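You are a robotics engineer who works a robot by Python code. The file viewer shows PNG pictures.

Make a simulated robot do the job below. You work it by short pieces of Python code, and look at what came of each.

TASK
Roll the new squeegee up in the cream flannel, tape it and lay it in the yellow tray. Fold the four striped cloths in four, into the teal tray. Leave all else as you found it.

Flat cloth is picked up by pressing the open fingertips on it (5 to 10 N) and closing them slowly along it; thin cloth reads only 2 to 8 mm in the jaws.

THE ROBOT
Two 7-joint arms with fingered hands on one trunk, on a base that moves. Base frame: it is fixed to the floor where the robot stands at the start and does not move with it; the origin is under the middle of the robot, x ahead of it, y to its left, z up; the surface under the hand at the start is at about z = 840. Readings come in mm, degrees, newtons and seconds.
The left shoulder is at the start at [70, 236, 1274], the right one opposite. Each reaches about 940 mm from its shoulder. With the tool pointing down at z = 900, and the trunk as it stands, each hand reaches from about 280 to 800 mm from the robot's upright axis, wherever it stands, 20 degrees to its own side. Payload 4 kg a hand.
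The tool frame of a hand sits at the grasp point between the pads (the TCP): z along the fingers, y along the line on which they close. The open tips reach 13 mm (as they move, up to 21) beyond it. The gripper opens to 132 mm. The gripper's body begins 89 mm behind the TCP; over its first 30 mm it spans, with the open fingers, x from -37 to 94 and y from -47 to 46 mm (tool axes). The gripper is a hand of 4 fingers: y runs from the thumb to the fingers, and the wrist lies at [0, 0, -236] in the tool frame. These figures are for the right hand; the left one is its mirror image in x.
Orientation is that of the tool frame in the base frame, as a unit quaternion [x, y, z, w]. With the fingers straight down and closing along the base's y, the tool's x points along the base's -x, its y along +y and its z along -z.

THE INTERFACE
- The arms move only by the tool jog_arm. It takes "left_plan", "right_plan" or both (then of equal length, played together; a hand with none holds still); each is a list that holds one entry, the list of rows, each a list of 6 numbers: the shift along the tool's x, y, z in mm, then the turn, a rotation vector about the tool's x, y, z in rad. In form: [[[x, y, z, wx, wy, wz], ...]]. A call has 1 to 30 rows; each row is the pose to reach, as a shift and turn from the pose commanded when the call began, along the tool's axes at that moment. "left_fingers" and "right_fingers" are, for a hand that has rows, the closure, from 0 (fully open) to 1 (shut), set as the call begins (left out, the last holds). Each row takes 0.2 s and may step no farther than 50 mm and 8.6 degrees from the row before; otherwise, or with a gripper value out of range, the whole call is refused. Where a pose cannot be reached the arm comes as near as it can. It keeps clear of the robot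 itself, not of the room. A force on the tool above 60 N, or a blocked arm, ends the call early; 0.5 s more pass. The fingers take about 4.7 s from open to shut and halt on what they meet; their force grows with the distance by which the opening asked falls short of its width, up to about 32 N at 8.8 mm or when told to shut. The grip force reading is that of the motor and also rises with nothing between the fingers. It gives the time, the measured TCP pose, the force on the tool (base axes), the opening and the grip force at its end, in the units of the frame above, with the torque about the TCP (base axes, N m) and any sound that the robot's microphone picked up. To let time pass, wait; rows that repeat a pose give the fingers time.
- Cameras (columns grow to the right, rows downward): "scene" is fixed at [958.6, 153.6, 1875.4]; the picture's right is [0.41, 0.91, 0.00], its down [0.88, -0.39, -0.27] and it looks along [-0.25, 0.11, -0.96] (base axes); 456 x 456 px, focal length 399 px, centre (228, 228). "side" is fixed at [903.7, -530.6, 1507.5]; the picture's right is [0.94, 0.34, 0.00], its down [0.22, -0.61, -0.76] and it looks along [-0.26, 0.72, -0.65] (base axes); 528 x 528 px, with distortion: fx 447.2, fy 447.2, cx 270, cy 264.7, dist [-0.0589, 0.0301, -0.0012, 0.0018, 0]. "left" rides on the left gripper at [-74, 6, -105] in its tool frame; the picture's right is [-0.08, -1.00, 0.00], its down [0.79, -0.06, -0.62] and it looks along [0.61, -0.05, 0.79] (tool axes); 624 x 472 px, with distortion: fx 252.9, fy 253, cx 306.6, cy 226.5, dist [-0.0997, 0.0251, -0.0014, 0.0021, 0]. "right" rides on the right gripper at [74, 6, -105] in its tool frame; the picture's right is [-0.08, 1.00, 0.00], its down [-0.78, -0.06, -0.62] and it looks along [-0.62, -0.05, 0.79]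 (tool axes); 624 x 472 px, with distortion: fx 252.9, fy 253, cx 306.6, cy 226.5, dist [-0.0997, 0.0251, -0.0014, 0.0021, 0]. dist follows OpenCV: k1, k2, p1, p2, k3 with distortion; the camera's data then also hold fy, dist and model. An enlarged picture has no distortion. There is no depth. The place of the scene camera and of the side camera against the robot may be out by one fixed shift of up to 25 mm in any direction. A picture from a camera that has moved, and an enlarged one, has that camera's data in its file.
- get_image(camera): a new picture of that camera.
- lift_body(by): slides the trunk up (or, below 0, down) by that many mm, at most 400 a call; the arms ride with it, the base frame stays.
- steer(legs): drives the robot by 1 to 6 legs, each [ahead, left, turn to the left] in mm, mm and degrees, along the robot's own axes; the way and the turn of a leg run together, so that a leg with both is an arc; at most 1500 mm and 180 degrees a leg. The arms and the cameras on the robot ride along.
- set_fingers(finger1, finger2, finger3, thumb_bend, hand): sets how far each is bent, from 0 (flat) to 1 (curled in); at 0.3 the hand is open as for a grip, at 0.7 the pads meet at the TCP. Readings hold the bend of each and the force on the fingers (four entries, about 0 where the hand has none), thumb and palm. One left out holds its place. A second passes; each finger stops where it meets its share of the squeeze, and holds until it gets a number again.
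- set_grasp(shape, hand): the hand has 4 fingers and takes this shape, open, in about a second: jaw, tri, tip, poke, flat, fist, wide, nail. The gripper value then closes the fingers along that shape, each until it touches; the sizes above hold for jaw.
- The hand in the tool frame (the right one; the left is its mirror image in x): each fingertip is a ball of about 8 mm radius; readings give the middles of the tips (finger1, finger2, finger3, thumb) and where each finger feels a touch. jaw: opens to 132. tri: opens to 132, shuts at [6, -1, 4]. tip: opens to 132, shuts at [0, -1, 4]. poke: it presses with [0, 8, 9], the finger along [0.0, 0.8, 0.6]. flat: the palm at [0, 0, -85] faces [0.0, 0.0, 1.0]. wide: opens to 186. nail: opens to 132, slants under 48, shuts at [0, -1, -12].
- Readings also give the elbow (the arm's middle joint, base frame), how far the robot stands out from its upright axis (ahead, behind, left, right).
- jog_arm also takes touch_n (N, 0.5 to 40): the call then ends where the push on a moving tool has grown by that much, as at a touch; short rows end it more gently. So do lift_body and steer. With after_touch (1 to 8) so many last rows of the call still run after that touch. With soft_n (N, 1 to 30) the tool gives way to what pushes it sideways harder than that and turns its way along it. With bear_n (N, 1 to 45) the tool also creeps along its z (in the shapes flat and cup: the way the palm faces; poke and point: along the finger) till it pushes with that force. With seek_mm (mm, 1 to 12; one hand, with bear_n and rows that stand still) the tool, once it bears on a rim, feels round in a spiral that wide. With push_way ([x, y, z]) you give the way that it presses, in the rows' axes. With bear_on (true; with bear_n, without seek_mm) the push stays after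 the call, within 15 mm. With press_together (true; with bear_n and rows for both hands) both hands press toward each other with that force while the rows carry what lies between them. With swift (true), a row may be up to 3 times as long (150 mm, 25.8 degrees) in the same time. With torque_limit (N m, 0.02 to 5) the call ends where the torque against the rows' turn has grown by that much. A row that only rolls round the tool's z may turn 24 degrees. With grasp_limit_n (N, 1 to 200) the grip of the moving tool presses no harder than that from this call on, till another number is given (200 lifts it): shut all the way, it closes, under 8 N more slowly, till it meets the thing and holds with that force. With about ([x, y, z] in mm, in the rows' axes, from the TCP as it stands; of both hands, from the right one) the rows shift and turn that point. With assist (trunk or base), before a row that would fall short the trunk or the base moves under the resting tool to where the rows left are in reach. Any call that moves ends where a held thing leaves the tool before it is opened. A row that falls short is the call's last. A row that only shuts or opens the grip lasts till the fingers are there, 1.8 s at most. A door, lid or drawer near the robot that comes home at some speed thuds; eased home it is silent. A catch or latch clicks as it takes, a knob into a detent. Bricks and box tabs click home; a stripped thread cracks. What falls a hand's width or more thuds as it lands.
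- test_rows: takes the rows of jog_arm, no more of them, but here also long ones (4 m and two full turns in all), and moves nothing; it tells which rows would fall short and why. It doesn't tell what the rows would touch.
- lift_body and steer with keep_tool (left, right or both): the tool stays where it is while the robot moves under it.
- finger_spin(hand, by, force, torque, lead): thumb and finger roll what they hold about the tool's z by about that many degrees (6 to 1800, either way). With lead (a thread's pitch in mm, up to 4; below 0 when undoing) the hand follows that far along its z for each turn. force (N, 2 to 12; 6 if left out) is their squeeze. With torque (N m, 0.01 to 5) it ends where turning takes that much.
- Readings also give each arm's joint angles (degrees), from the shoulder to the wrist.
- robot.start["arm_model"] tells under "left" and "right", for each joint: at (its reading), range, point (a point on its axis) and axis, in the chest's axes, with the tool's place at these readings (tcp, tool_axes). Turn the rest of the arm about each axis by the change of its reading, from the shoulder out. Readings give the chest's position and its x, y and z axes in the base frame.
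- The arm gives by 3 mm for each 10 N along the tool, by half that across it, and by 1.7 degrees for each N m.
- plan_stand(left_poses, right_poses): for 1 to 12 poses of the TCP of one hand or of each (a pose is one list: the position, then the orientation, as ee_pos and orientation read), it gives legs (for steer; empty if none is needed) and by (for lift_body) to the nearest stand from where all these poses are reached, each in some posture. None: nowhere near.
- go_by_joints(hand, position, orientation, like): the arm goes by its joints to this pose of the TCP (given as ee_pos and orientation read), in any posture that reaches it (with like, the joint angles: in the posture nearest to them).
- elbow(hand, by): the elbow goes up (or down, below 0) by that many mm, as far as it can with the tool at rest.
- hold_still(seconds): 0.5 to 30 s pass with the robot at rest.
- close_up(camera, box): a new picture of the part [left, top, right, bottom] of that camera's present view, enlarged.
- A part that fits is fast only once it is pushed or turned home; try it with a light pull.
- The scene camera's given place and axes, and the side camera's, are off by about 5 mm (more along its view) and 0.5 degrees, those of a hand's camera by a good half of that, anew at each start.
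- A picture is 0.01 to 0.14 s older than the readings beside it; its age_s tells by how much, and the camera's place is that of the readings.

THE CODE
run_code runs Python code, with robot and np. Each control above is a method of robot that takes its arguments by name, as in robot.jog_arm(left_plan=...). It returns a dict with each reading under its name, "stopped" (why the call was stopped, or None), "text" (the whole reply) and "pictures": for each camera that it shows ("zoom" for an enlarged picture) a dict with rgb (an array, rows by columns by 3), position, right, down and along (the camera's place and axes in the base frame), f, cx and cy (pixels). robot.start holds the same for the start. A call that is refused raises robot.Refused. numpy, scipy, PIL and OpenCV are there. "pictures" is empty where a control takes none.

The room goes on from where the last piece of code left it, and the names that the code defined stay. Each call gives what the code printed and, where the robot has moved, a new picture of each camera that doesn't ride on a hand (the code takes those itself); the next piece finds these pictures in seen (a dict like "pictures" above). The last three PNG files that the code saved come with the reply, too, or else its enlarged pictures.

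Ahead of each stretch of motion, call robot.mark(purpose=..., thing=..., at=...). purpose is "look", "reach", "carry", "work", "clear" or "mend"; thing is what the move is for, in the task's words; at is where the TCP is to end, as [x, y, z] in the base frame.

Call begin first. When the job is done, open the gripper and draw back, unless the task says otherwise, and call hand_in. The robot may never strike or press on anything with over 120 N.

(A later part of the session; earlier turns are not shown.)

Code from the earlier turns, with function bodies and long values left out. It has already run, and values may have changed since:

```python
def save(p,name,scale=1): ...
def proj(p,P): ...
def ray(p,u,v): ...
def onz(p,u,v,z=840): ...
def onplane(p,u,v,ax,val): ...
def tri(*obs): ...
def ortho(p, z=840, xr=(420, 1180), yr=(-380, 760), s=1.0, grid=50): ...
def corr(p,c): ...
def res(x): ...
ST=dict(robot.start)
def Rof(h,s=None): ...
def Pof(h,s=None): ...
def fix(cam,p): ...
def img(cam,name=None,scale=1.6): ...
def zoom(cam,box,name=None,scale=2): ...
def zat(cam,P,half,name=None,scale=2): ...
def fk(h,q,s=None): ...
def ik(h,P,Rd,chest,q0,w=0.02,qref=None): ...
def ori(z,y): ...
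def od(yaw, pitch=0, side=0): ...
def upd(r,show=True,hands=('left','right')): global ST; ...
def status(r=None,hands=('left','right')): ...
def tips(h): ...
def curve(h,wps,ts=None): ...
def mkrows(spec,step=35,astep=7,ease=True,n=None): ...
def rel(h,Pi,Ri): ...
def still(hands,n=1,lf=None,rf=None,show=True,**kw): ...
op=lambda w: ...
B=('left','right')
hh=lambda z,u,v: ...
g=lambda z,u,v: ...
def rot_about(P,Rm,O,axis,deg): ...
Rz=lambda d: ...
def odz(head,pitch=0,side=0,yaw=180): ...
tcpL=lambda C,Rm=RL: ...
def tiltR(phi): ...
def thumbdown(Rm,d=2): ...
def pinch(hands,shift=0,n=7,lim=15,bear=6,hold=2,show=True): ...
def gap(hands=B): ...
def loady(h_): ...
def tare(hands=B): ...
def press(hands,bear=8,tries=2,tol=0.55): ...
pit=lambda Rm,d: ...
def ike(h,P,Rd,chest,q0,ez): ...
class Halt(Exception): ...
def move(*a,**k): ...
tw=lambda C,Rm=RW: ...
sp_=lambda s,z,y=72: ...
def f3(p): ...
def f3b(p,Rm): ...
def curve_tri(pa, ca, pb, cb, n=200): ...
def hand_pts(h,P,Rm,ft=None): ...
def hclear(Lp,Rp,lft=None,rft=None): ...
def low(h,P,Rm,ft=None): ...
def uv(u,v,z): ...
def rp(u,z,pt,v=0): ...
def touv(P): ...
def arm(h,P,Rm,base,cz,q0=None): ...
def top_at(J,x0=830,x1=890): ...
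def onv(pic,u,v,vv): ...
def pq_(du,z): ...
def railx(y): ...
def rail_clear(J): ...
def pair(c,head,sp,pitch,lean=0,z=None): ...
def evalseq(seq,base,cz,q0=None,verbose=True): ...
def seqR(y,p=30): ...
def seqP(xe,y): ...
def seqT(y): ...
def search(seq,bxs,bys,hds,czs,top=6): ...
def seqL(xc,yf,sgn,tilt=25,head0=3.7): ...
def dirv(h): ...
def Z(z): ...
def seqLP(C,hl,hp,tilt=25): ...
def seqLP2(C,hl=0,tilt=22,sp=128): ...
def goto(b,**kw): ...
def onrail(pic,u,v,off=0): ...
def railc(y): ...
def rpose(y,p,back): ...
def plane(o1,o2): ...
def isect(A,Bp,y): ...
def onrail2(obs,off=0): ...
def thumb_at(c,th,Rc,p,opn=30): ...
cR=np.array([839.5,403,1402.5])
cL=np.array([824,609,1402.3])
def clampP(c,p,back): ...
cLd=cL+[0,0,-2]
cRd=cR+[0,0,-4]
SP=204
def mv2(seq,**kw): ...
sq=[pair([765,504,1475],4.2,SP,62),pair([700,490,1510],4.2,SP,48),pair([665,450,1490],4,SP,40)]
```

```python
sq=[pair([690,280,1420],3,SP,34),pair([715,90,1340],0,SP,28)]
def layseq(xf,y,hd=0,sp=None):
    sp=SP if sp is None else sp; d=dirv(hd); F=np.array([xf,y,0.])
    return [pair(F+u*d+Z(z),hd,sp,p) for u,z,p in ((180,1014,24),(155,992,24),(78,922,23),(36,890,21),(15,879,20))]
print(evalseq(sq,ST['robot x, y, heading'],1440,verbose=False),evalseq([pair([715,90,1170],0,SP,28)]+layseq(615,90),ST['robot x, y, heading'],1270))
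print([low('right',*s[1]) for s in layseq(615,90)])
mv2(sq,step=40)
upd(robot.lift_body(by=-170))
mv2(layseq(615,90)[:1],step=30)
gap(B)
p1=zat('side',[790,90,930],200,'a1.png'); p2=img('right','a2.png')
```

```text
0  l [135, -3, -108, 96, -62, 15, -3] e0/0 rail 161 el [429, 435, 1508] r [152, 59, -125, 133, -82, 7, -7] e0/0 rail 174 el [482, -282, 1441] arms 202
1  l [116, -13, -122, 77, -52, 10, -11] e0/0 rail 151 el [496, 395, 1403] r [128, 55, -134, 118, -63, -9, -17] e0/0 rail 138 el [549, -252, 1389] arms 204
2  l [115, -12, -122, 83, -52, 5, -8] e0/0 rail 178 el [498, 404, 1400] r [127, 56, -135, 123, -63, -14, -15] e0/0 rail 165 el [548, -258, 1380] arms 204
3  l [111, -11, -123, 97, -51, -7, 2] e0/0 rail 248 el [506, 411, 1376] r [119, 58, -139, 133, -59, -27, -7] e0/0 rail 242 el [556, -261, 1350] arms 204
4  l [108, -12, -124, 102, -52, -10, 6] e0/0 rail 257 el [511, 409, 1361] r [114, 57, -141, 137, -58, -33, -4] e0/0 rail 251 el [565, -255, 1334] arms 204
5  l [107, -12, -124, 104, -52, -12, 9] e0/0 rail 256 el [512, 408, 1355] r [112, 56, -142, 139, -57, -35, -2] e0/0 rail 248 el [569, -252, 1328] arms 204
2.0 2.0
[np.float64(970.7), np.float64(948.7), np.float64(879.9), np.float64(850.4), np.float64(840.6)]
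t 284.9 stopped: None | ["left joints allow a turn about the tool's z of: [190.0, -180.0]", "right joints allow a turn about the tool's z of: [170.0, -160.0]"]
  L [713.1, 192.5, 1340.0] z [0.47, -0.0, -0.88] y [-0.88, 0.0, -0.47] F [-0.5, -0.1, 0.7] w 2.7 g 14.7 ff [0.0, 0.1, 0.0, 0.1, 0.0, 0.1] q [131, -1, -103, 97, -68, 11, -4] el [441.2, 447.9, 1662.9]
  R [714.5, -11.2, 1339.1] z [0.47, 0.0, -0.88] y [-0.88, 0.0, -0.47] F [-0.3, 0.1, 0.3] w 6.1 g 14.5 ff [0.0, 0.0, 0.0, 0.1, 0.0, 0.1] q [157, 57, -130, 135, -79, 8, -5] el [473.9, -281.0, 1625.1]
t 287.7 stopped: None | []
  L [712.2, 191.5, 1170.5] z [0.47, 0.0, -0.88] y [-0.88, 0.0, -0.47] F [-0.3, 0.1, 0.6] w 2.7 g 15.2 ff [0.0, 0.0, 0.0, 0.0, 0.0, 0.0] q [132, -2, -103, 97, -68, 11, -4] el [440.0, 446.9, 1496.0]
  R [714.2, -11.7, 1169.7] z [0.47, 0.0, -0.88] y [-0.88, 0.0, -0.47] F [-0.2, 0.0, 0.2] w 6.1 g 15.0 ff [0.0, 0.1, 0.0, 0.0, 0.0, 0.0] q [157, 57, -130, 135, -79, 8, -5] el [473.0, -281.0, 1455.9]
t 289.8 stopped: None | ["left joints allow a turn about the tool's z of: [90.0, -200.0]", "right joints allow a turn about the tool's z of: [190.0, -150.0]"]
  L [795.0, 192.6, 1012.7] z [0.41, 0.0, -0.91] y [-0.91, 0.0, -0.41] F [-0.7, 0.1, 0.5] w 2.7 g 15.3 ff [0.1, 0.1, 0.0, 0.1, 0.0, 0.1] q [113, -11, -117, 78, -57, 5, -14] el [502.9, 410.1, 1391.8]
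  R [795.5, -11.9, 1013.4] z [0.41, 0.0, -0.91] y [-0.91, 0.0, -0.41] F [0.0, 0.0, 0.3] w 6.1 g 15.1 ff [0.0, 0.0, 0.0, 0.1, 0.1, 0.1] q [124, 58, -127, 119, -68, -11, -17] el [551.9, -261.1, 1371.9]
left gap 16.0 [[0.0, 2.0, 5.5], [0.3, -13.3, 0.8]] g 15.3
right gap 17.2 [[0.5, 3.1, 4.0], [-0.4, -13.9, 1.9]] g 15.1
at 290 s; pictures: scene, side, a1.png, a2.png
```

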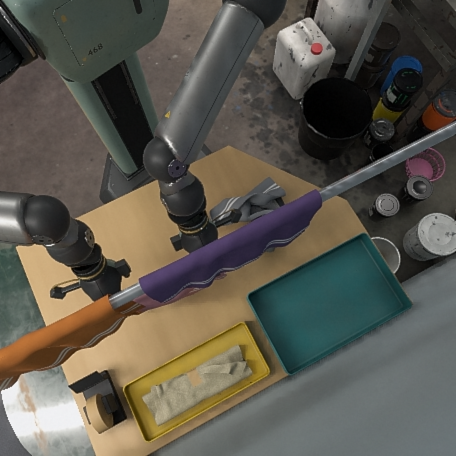

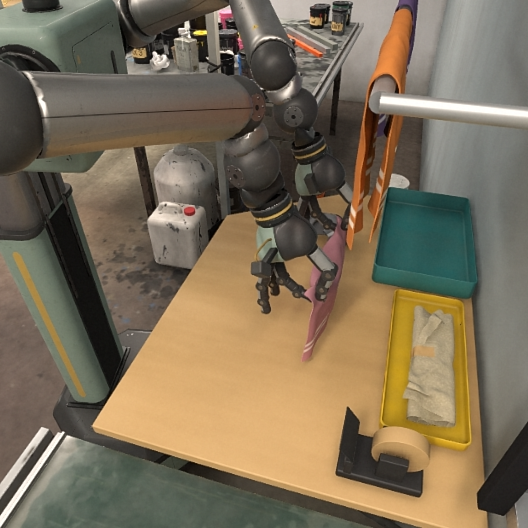

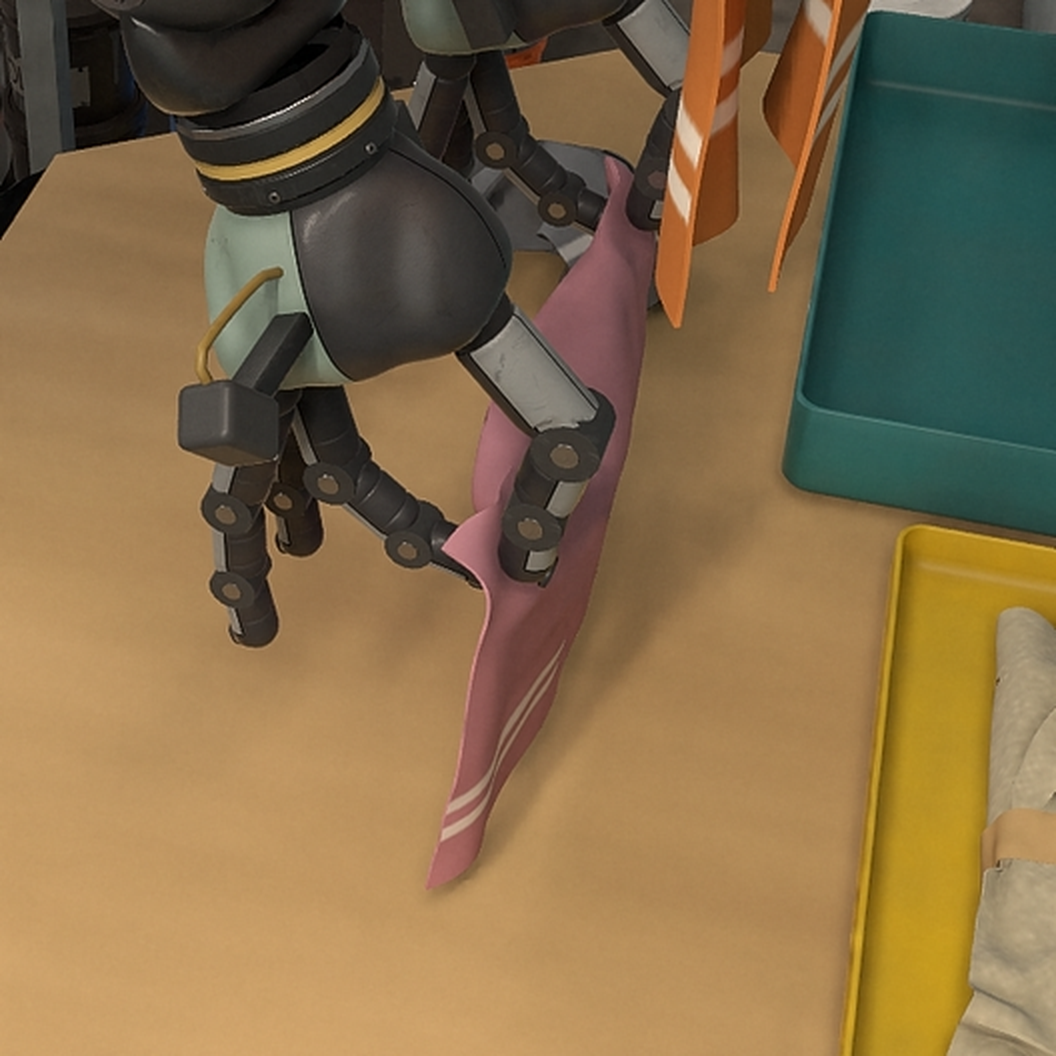

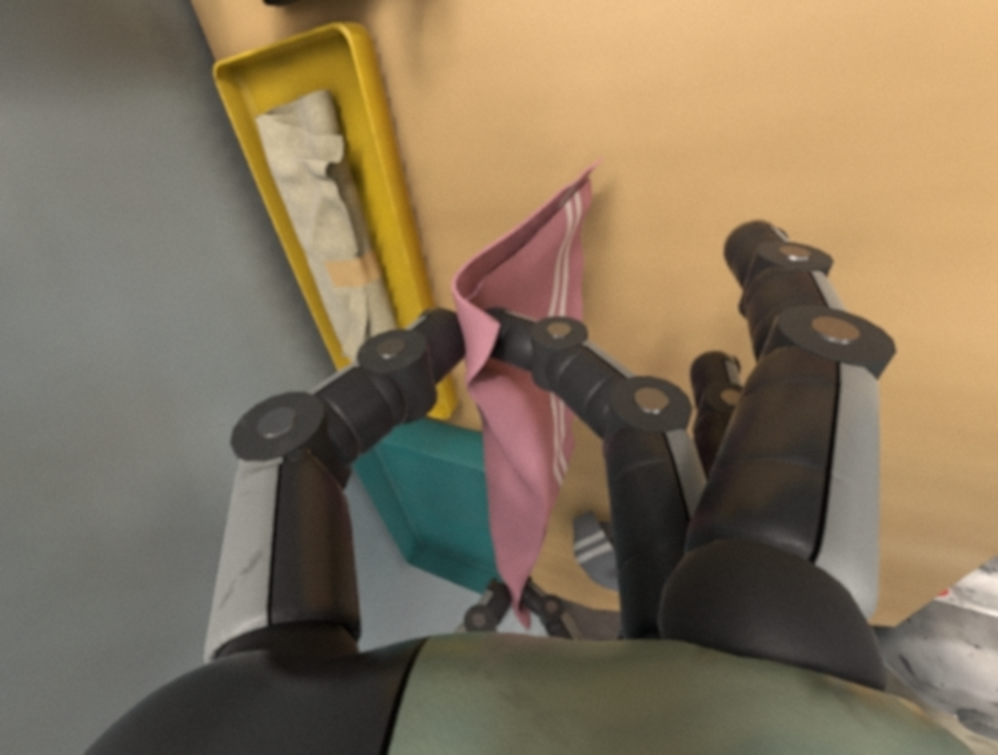

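```python
def layseq(xf,y,hd=0,sp=None):
    sp=SP if sp is None else sp; d=dirv(hd); F=np.array([xf,y,0.])
    return [pair(F+u*d+Z(z),hd,sp,p) for u,z,p in ((175,1016,24),(150,994,24),(78,926,23),(36,894,21),(14,884,19))]
sq=layseq(620,90)[1:]
mv2(sq,step=16,test=True)
robot.mark(purpose='work',thing='pink striped cloth',at=[634,90,884])
mv2(sq,step=16)
p1=zat('side',[700,90,860],190,'a1.png'); p2=img('right','a2.png'); p3=img('left','a3.png')
```

```text
rows 15 every row is in reach
left fingertips at the last pose, as now bent (base frame): [[562.0, 215.0, 856.0], [632.0, 192.0, 878.0], [560.0, 169.0, 857.0], [646.0, 192.0, 888.0]]
right fingertips at the last pose, as now bent (base frame): [[560.0, -35.0, 856.0], [631.0, -12.0, 880.0], [561.0, 11.0, 855.0], [647.0, -12.0, 887.0]]
t 293.5 stopped: None | ["left joints allow a turn about the tool's z of: [110.0, -170.0]", "right joints allow a turn about the tool's z of: [170.0, -170.0]"]
  L [633.2, 192.0, 884.5] z [0.32, -0.0, -0.95] y [-0.95, 0.0, -0.32] F [-0.2, -0.2, 0.4] w 2.7 g 15.4 ff [0.1, 0.0, 0.0, 0.1, 0.0, 0.0] q [104, -8, -119, 104, -58, -12, 5] el [516.8, 428.8, 1339.0]
  R [633.0, -12.6, 884.0] z [0.33, -0.0, -0.94] y [-0.94, -0.0, -0.33] F [-0.2, 0.0, 0.4] w 6.1 g 14.7 ff [0.0, 0.0, 0.0, 0.0, 0.1, 0.0] q [100, 62, -124, 139, -69, -34, -2] el [559.9, -274.0, 1287.1]
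at 294 s; pictures: scene, side, a1.png, a2.png, a3.png
```

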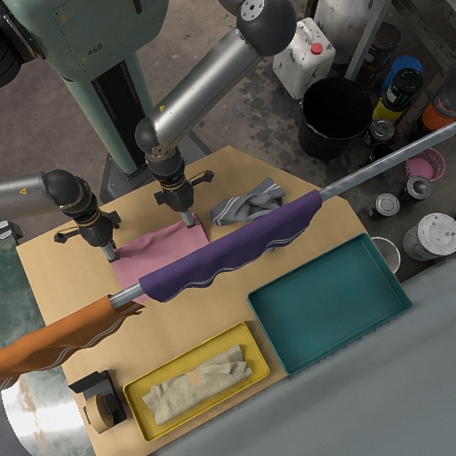

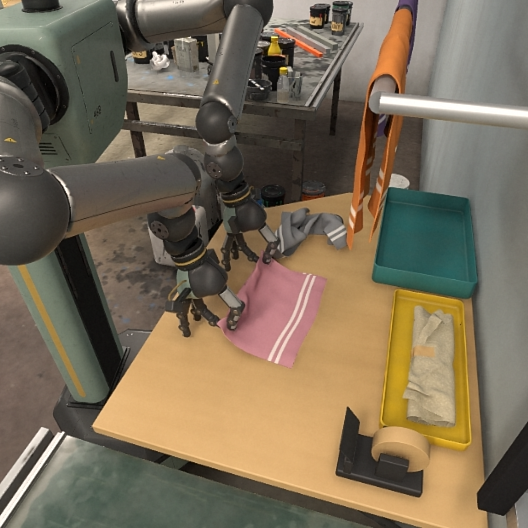

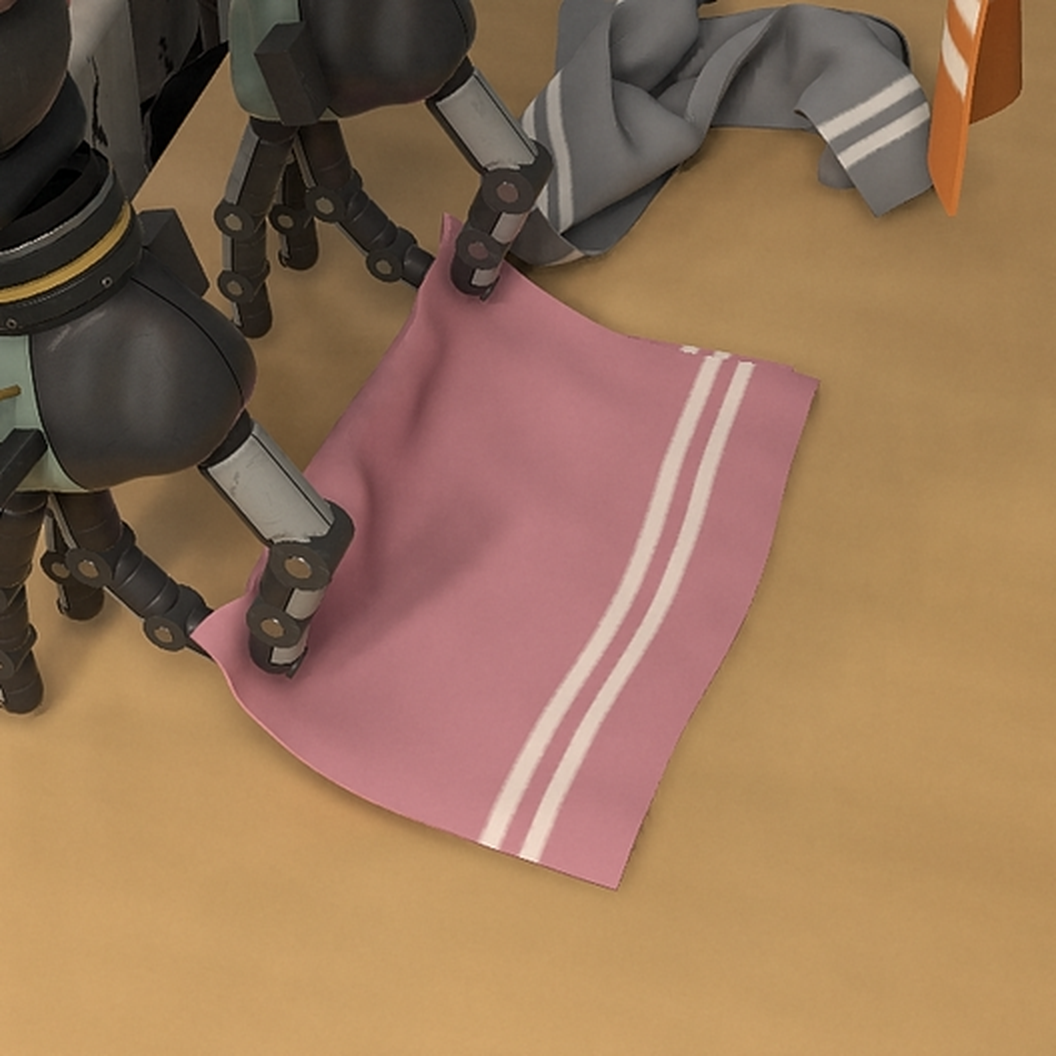

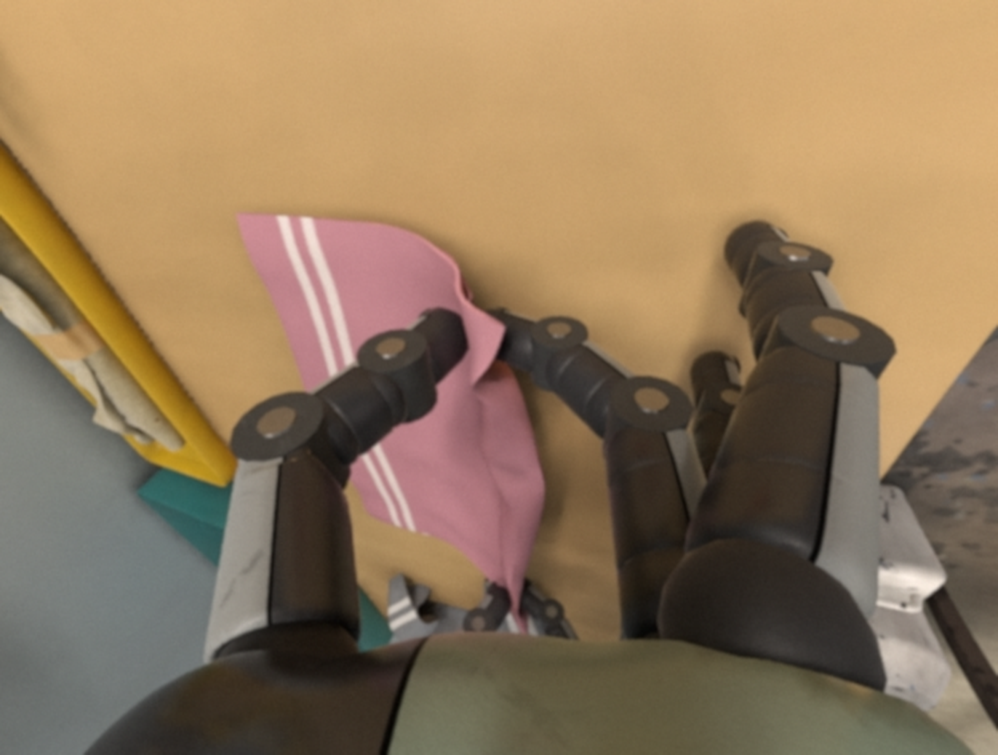

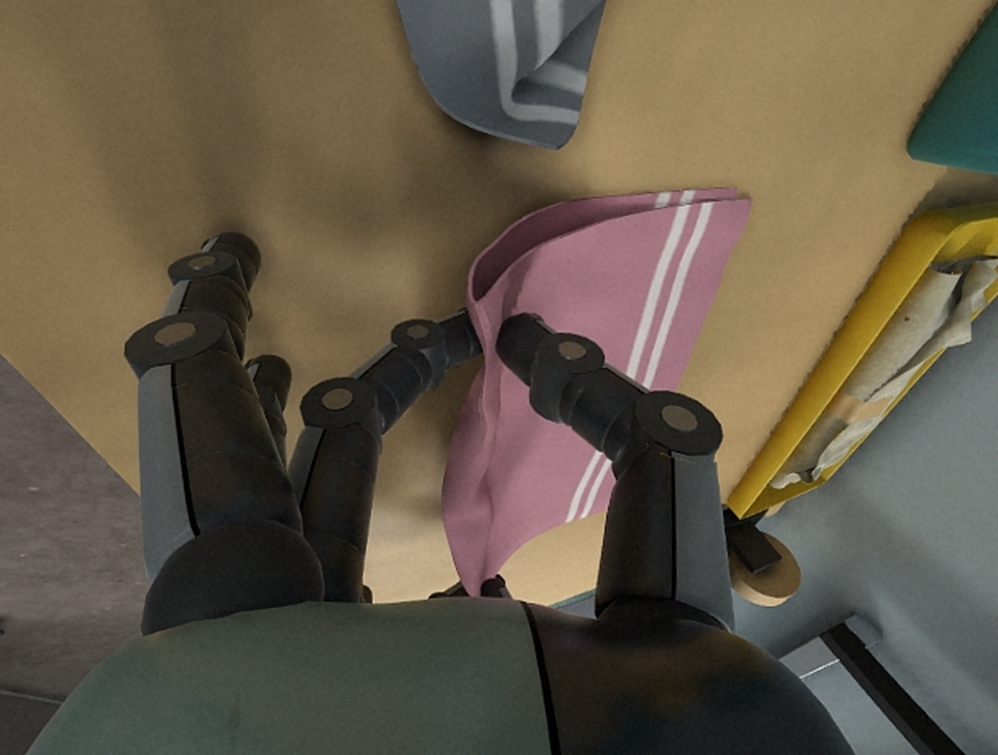

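```python
robot.mark(purpose='clear',thing='pink striped cloth',at=[640,100,950])
mv2([pair([622,90,888],0,SP,18)],n=5,lf=op(40),rf=op(40))
mv2([pair([630,95,935],0,SP,12)],step=20,show=False)
p1=zat('side',[700,90,850],190,'a1.png'); p2=img('right','a2.png'); p3=img('left','a3.png')
```

```text
t 294.9 stopped: None | ["left joints allow a turn about the tool's z of: [110.0, -170.0]", "right joints allow a turn about the tool's z of: [170.0, -170.0]"]
  L [621.8, 191.6, 888.8] z [0.31, 0.0, -0.95] y [-0.95, 0.0, -0.31] F [-0.5, 0.0, 0.3] w 40.3 g 0.0 ff [0.0, 0.0, 0.1, 0.0, 0.0, 0.1] q [105, -9, -119, 106, -58, -12, 7] el [515.9, 425.9, 1345.9]
  R [622.4, -12.3, 888.5] z [0.31, 0.0, -0.95] y [-0.95, -0.0, -0.31] F [-0.3, 0.1, 0.4] w 40.7 g 0.1 ff [0.0, 0.1, 0.0, 0.0, 0.0, 0.0] q [101, 63, -124, 141, -70, -33, -1] el [557.0, -276.9, 1288.0]
at 296 s; pictures: scene, side, a1.png, a2.png, a3.png
```

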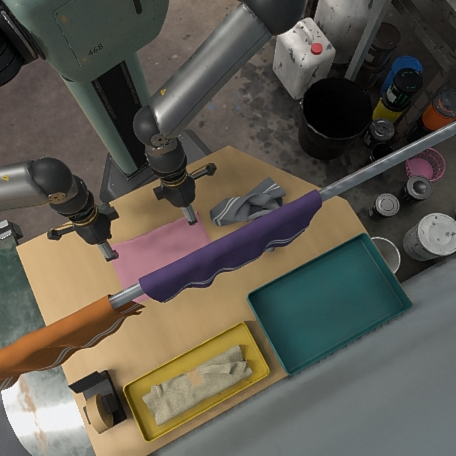

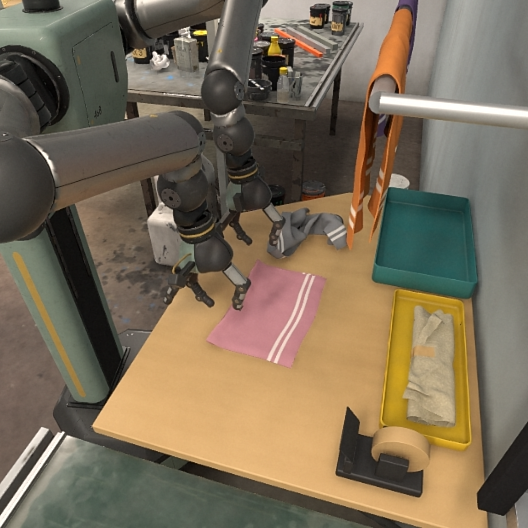

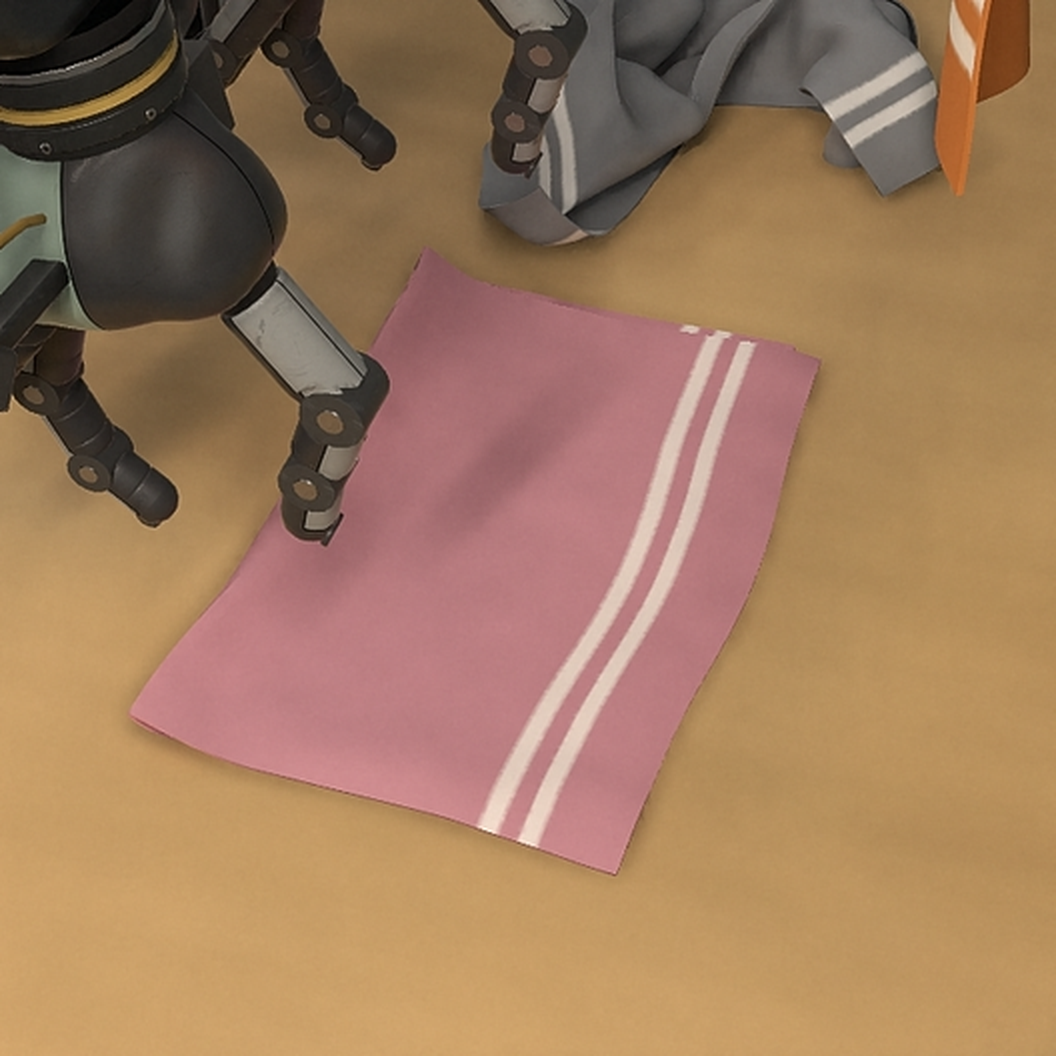

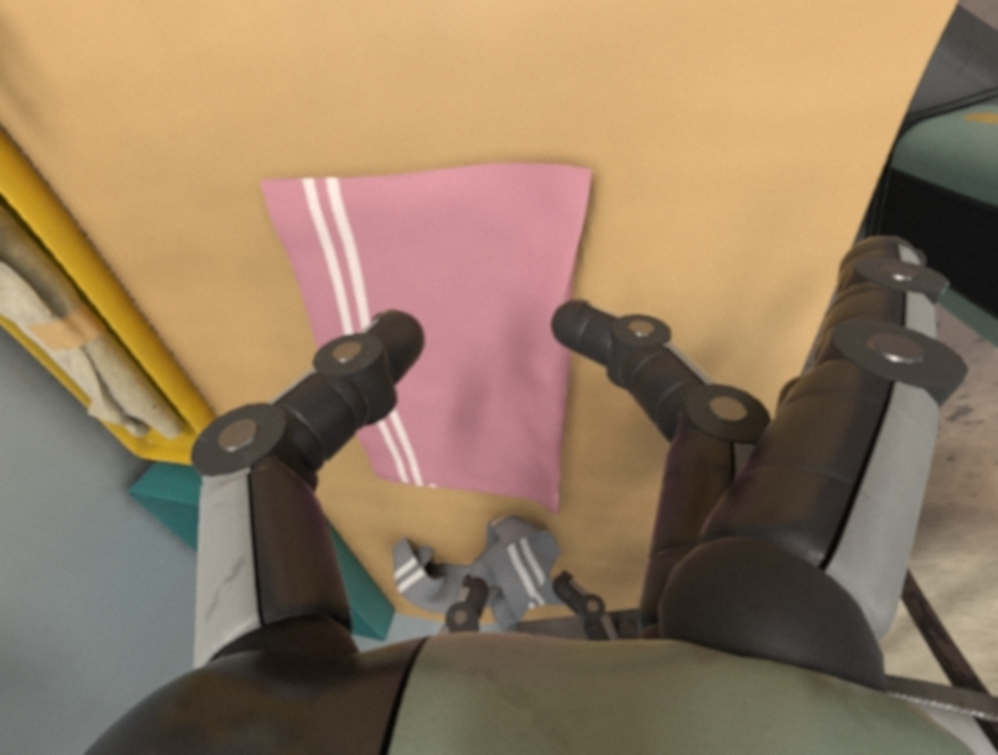

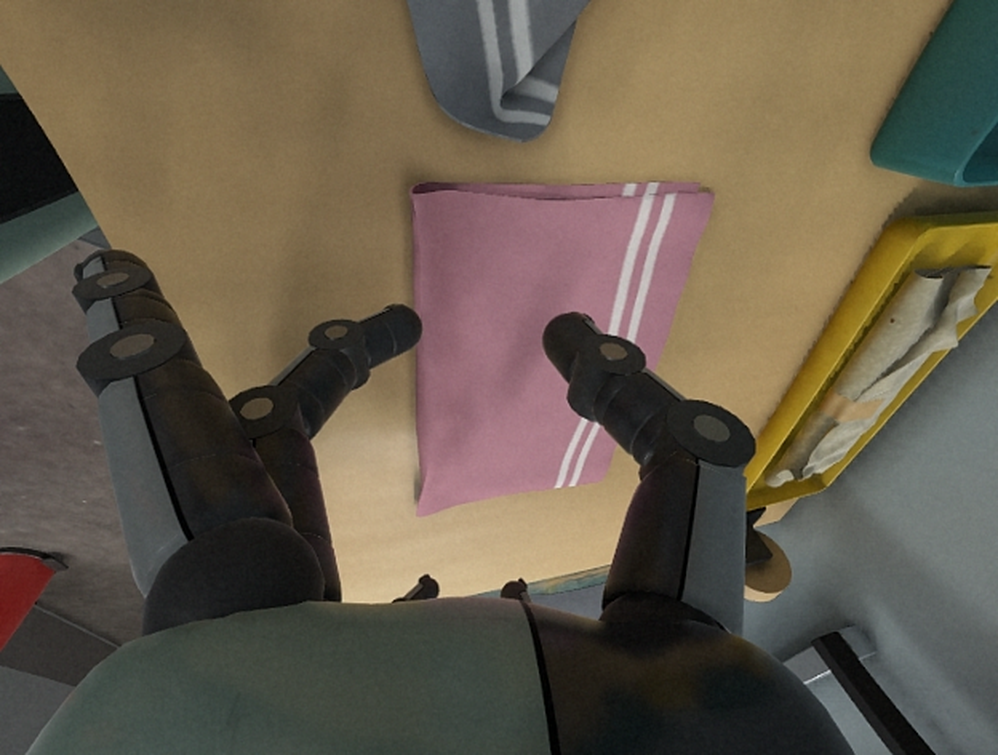

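```python
print('fold L',tri(hh(p1,427,249),g(p3,413,192)),'free L top',tri(hh(p1,821,359),g(p3,714,192)),'free L bot',tri(hh(p1,795,347),g(p3,699,183)))
print('fold R',tri(hh(p1,130,712),g(p2,591,170)),'free R',tri(hh(p1,616,874),g(p2,262,181)))
print('left edge top layer',[onz(*g(p3,u,v),844) for u,v in ((450,190),(500,197),(560,200),(640,197))])
print('left edge side',[onz(*hh(p1,u,v),844) for u,v in ((470,282),(560,308),(680,335))])
print('fold edge',[onz(*g(p3,u,v),844) for u,v in ((413,230),(414,280),(416,400))])
import dis
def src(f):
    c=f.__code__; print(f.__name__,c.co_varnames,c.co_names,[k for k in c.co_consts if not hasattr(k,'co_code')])
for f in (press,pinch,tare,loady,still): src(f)
```

```text
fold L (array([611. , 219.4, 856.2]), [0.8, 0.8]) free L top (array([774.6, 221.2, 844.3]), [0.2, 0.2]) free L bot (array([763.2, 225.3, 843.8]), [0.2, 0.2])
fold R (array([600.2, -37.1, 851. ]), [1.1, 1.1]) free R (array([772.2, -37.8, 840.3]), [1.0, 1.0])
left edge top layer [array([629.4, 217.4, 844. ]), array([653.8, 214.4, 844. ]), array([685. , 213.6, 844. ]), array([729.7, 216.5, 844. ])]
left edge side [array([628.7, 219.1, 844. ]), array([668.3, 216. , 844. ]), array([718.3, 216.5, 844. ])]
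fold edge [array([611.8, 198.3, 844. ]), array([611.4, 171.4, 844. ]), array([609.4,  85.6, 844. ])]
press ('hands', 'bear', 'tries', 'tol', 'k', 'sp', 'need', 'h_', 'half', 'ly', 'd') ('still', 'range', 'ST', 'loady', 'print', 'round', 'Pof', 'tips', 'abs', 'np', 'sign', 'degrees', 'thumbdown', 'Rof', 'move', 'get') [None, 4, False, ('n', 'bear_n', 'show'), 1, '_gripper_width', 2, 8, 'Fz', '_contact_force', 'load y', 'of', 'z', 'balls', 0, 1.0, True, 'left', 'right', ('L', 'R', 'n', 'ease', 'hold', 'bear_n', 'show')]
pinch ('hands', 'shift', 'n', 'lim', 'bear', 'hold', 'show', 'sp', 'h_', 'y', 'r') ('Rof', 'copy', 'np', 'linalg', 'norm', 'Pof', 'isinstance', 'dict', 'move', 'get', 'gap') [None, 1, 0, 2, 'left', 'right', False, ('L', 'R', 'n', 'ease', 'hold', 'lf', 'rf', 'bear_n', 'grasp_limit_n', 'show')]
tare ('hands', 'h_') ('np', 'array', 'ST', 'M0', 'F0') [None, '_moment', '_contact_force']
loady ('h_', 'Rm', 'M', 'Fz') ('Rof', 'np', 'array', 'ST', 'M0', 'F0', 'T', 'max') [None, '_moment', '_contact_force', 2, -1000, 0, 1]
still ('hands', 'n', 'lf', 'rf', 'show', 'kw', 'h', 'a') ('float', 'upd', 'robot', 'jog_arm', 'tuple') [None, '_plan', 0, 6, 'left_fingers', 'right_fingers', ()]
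at 296 s; pictures: none, as the robot has not moved
```

```python
def lvl(pp,d=-0.5): return tuple((P,thumbdown(Rm,d)) for P,Rm in pp)
PC=np.array([690,180.5,0]); SP2=122; LEAN=6.5
sq=[pair([668,140,930],45,168,4,4),lvl(pair(PC+Z(895),90,SP2,0,LEAN)),lvl(pair(PC+Z(864),90,SP2,0,LEAN))]
print([hclear(*s)[0] for s in sq]); print(evalseq(sq,ST['robot x, y, heading'],1270,q0={h:np.array(ST[h+'_joint angles'],float) for h in B}))
mv2(sq,step=25,test=True)
```

```text
[np.float64(49.9), np.float64(14.0), np.float64(14.0)]
0  l [103, -3, -109, 100, -68, 4, 43] e0/0 rail 247 el [513, 457, 1340] r [106, 46, -118, 107, -66, 8, -60] e0/0 rail 143 el [607, -192, 1329] arms 193
1  l [95, -7, -107, 91, -72, -2, 82] e0/0 rail 250 el [521, 437, 1291] r [103, 20, -126, 83, -61, 22, -101] e0/0 rail 137 el [643, -42, 1330] arms 145
2  l [92, -8, -110, 89, -69, -4, 81] e0/0 rail 263 el [522, 433, 1272] r [100, 19, -127, 81, -59, 21, -102] e0/0 rail 152 el [646, -36, 1310] arms 145
12.3
rows 16 every row is in reach
left fingertips at the last pose, as now bent (base frame): [[604.0, 78.0, 872.0], [629.0, 153.0, 859.0], [650.0, 78.0, 878.0], [629.0, 210.0, 860.0]]
right fingertips at the last pose, as now bent (base frame): [[775.0, 79.0, 872.0], [750.0, 153.0, 858.0], [729.0, 78.0, 877.0], [750.0, 210.0, 860.0]]
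at 296 s; pictures: scene, side
```

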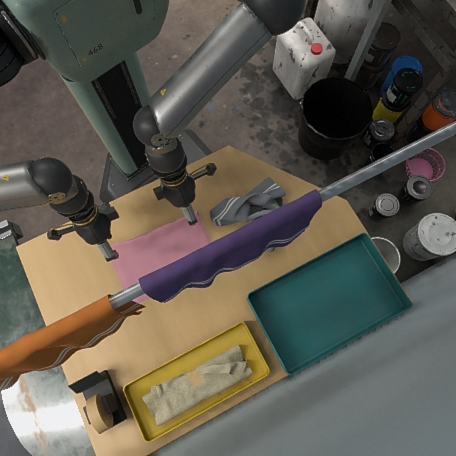

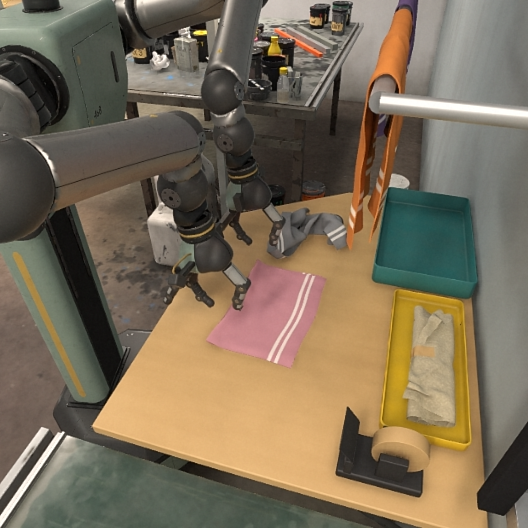

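```python
robot.mark(purpose='reach',thing='pink striped cloth',at=list(PC+Z(858)))
sq[-1]=lvl(pair(PC+Z(867),90,SP2,0,LEAN))
mv2(sq,step=25,lf=op(36),rf=op(36))
p1=zat('side',[690,180,860],120,'a1.png'); p2=zat('right',Pof('right')-Z(15),60,'a2.png'); p3=zat('left',Pof('left')-Z(15),60,'a3.png')
```

```text
t 299.7 stopped: None | ["left joints allow a turn about the tool's z of: [170.0, -90.0]", "right joints allow a turn about the tool's z of: [280.0, -80.0]"]
  L [628.3, 179.9, 867.0] z [0.11, 0.01, -0.99] y [0.0, -1.0, -0.01] F [-0.3, -0.3, 0.5] w 35.1 g 0.0 ff [0.0, 0.0, 0.0, 0.1, 0.0, 0.0] q [93, -7, -110, 91, -69, -4, 83] el [522.9, 435.0, 1276.8]
  R [750.7, 180.5, 865.5] z [-0.12, 0.0, -0.99] y [0.0, -1.0, -0.0] F [-0.3, -0.2, 0.0] w 36.3 g 0.1 ff [0.0, 0.0, 0.0, 0.0, 0.0, 0.0] q [99, 20, -123, 82, -63, 19, -102] el [648.9, -42.9, 1305.1]
at 300 s; pictures: scene, side, a1.png, a2.png, a3.png
```

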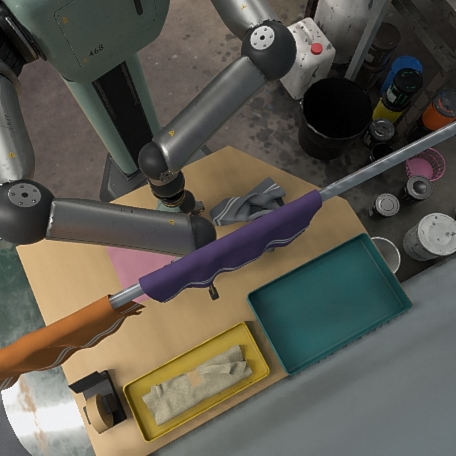

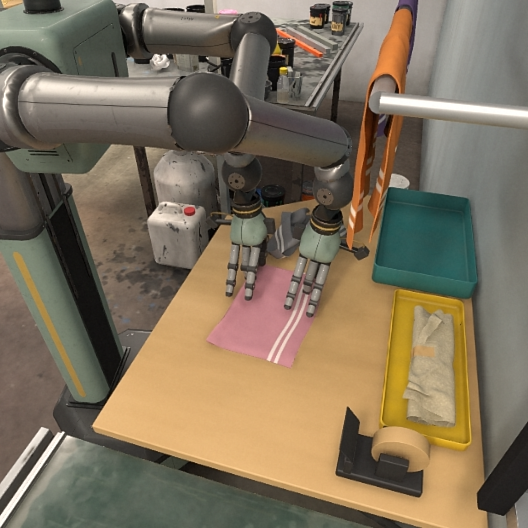

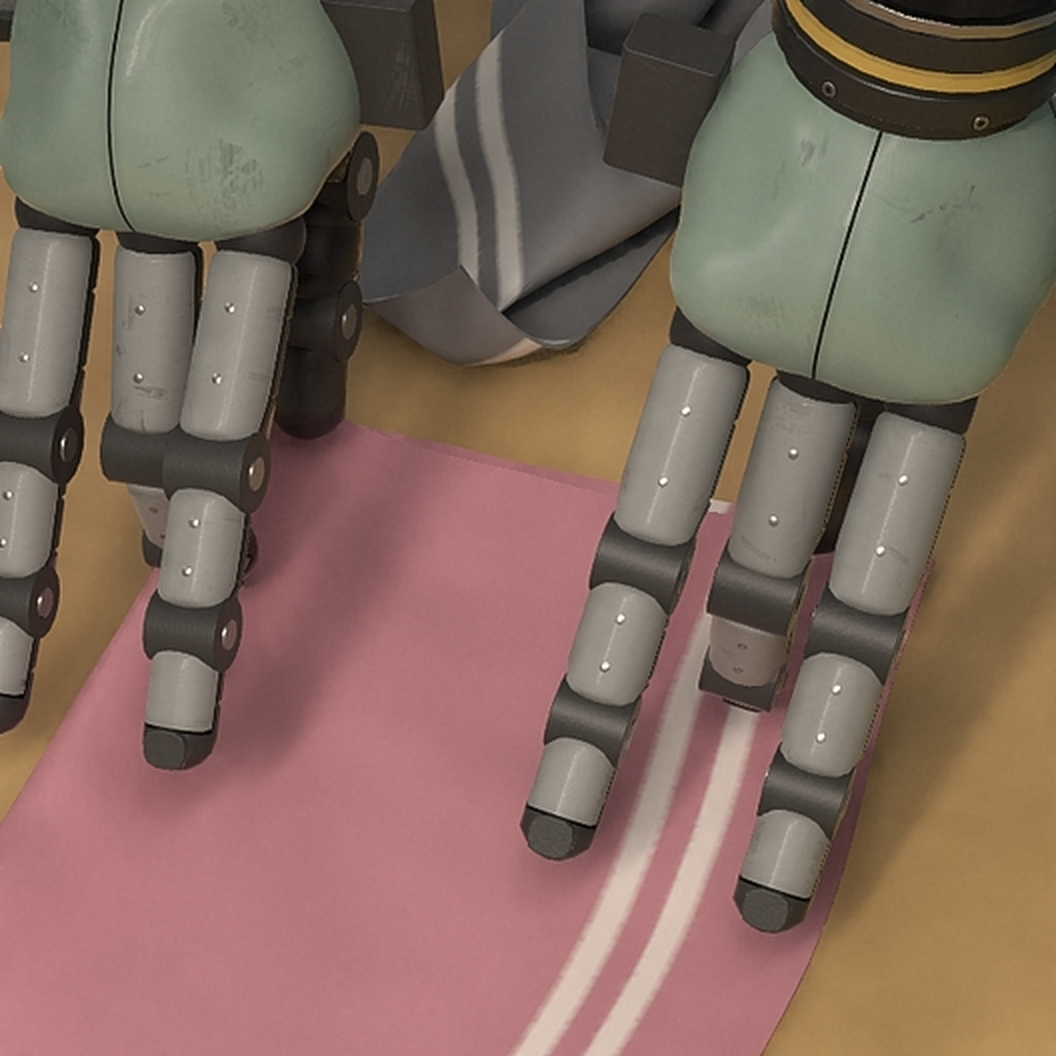

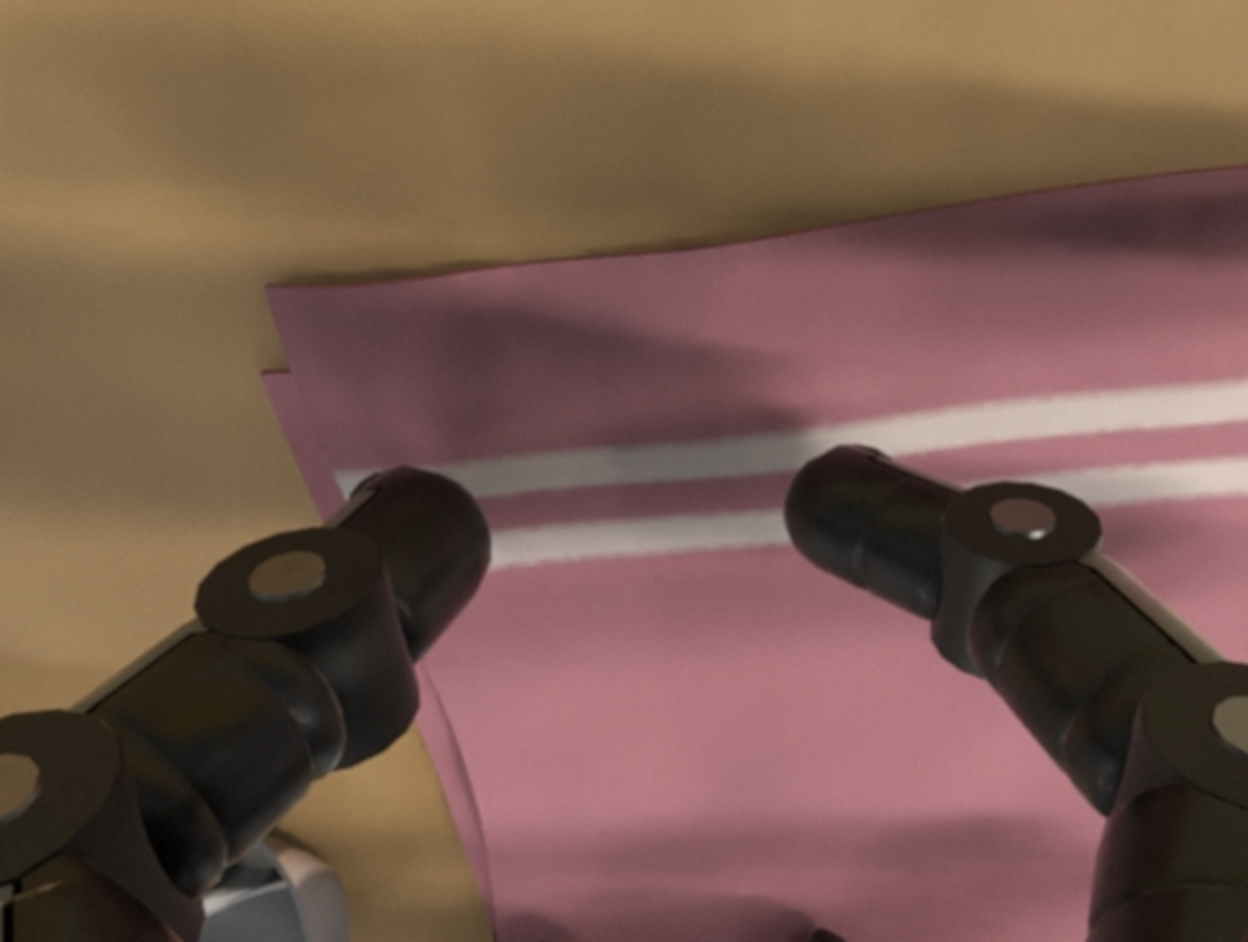

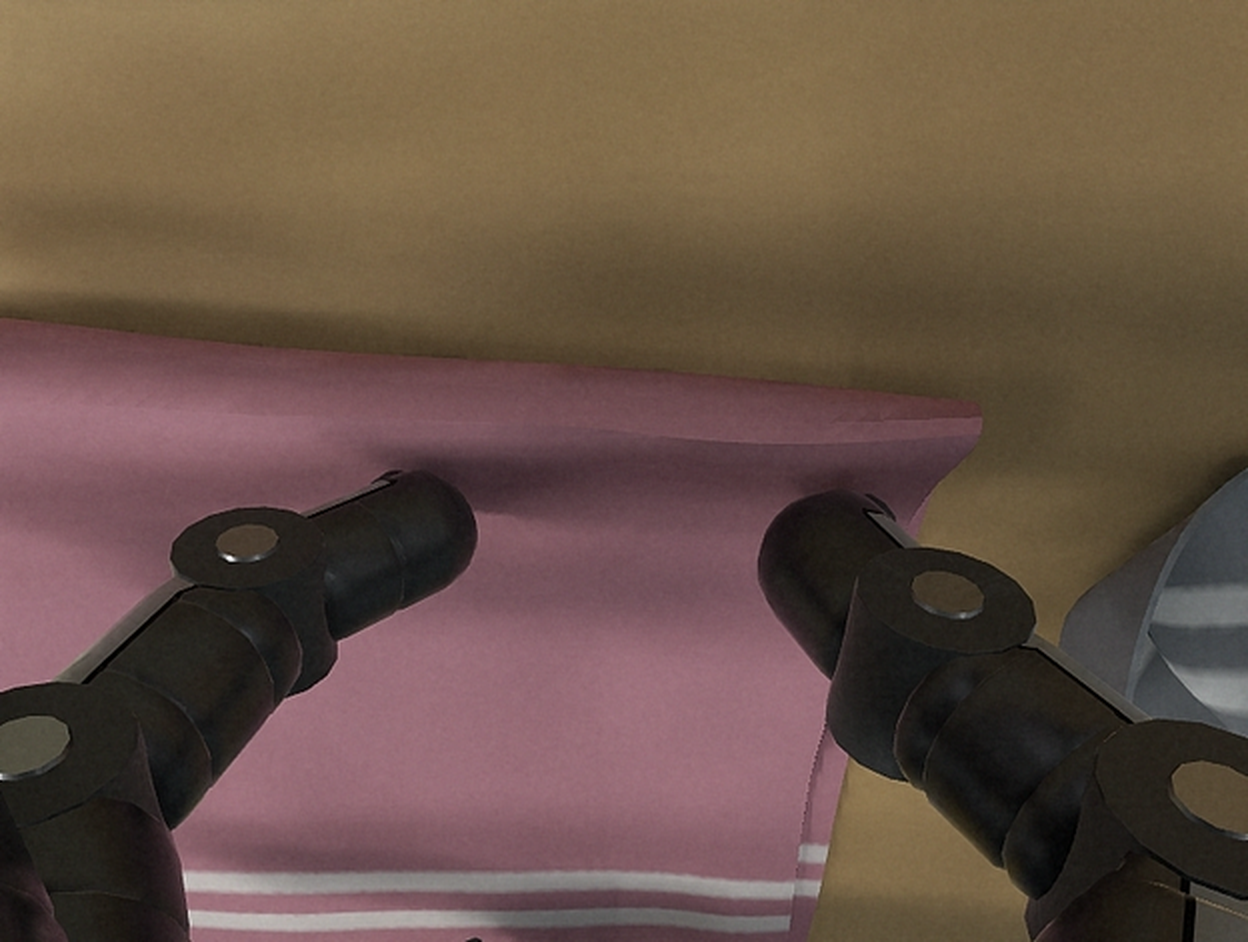

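```python
print('R',[onz(*hh(p2,u,v),846) for u,v in ((267,285),(335,470),(262,372))],tips('right')[[1,3]])
print('L',[onz(*hh(p3,u,v),848) for u,v in ((925,500),(825,720),(600,370))],tips('left')[[1,3]])
tare(B)
robot.mark(purpose='work',thing='pink striped cloth',at=list(PC+Z(858)))
```

```text
R [array([779.7, 220.7, 846. ]), array([752.6, 220.3, 846. ]), array([768.3, 225.1, 846. ])] [[749.9 155.1 860.2]
 [750.4 208.6 861.8]]
L [array([631.4, 221.2, 848. ]), array([678.9, 216.6, 848. ]), array([614.2, 175.3, 848. ])] [[628.5 153.8 862.1]
 [628.9 207.1 862.4]]
at 300 s; pictures: none, as the robot has not moved
```

```python
pp=lvl(pair(PC+[1,4,0]+Z(860),90,SP2+2,0,LEAN))
mv2([pp],n=2,show=False)
press(B)
pinch(B,0,bear=8)
still(B,n=2,bear_n=8,show=False)
gap(B)
p2=zat('right',Pof('right')-Z(10),60,'a2.png'); p3=zat('left',Pof('left')-Z(10),60,'a3.png')
```

```text
left Fz 10.4 load y -4 of 26 z 857.4 balls [862.7 852.5 870.5 852.8]
right Fz 8.1 load y 12 of 27 z 857.5 balls [864.3 852.1 868.6 855.6]
t 305.7 stopped: None | ["left joints allow a turn about the tool's z of: [170.0, -90.0]", "right joints allow a turn about the tool's z of: [280.0, -80.0]"]
  L [630.3, 185.7, 857.7] z [0.12, 0.01, -0.99] y [0.0, -1.0, -0.01] F [-0.7, 0.2, 7.2] w 0.0 g 15.1 ff [0.0, 0.0, 0.0, 0.0, 0.0, 0.0] q [92, -7, -110, 90, -69, -4, 82] el [523.1, 437.0, 1270.9]
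  R [752.2, 185.8, 857.5] z [-0.1, 0.01, -0.99] y [-0.0, -1.0, -0.01] F [-0.6, 1.3, 8.2] w 5.1 g 15.4 ff [0.0, 0.0, 0.1, 0.0, 0.1, 0.1] q [98, 20, -123, 82, -62, 18, -102] el [649.9, -40.1, 1297.9]
left gap 17.5 [[0.3, 7.5, 5.2], [-0.2, -10.0, 4.1]] g 15.1
right gap 18.8 [[-0.5, 9.1, 3.1], [0.4, -9.7, 2.7]] g 15.4
left gap 17.5 [[0.3, 7.5, 5.2], [-0.2, -10.0, 4.1]] g 14.9
right gap 18.8 [[-0.5, 9.1, 3.1], [0.4, -9.7, 2.7]] g 14.8
at 307 s; pictures: scene, side, a2.png, a3.png
```

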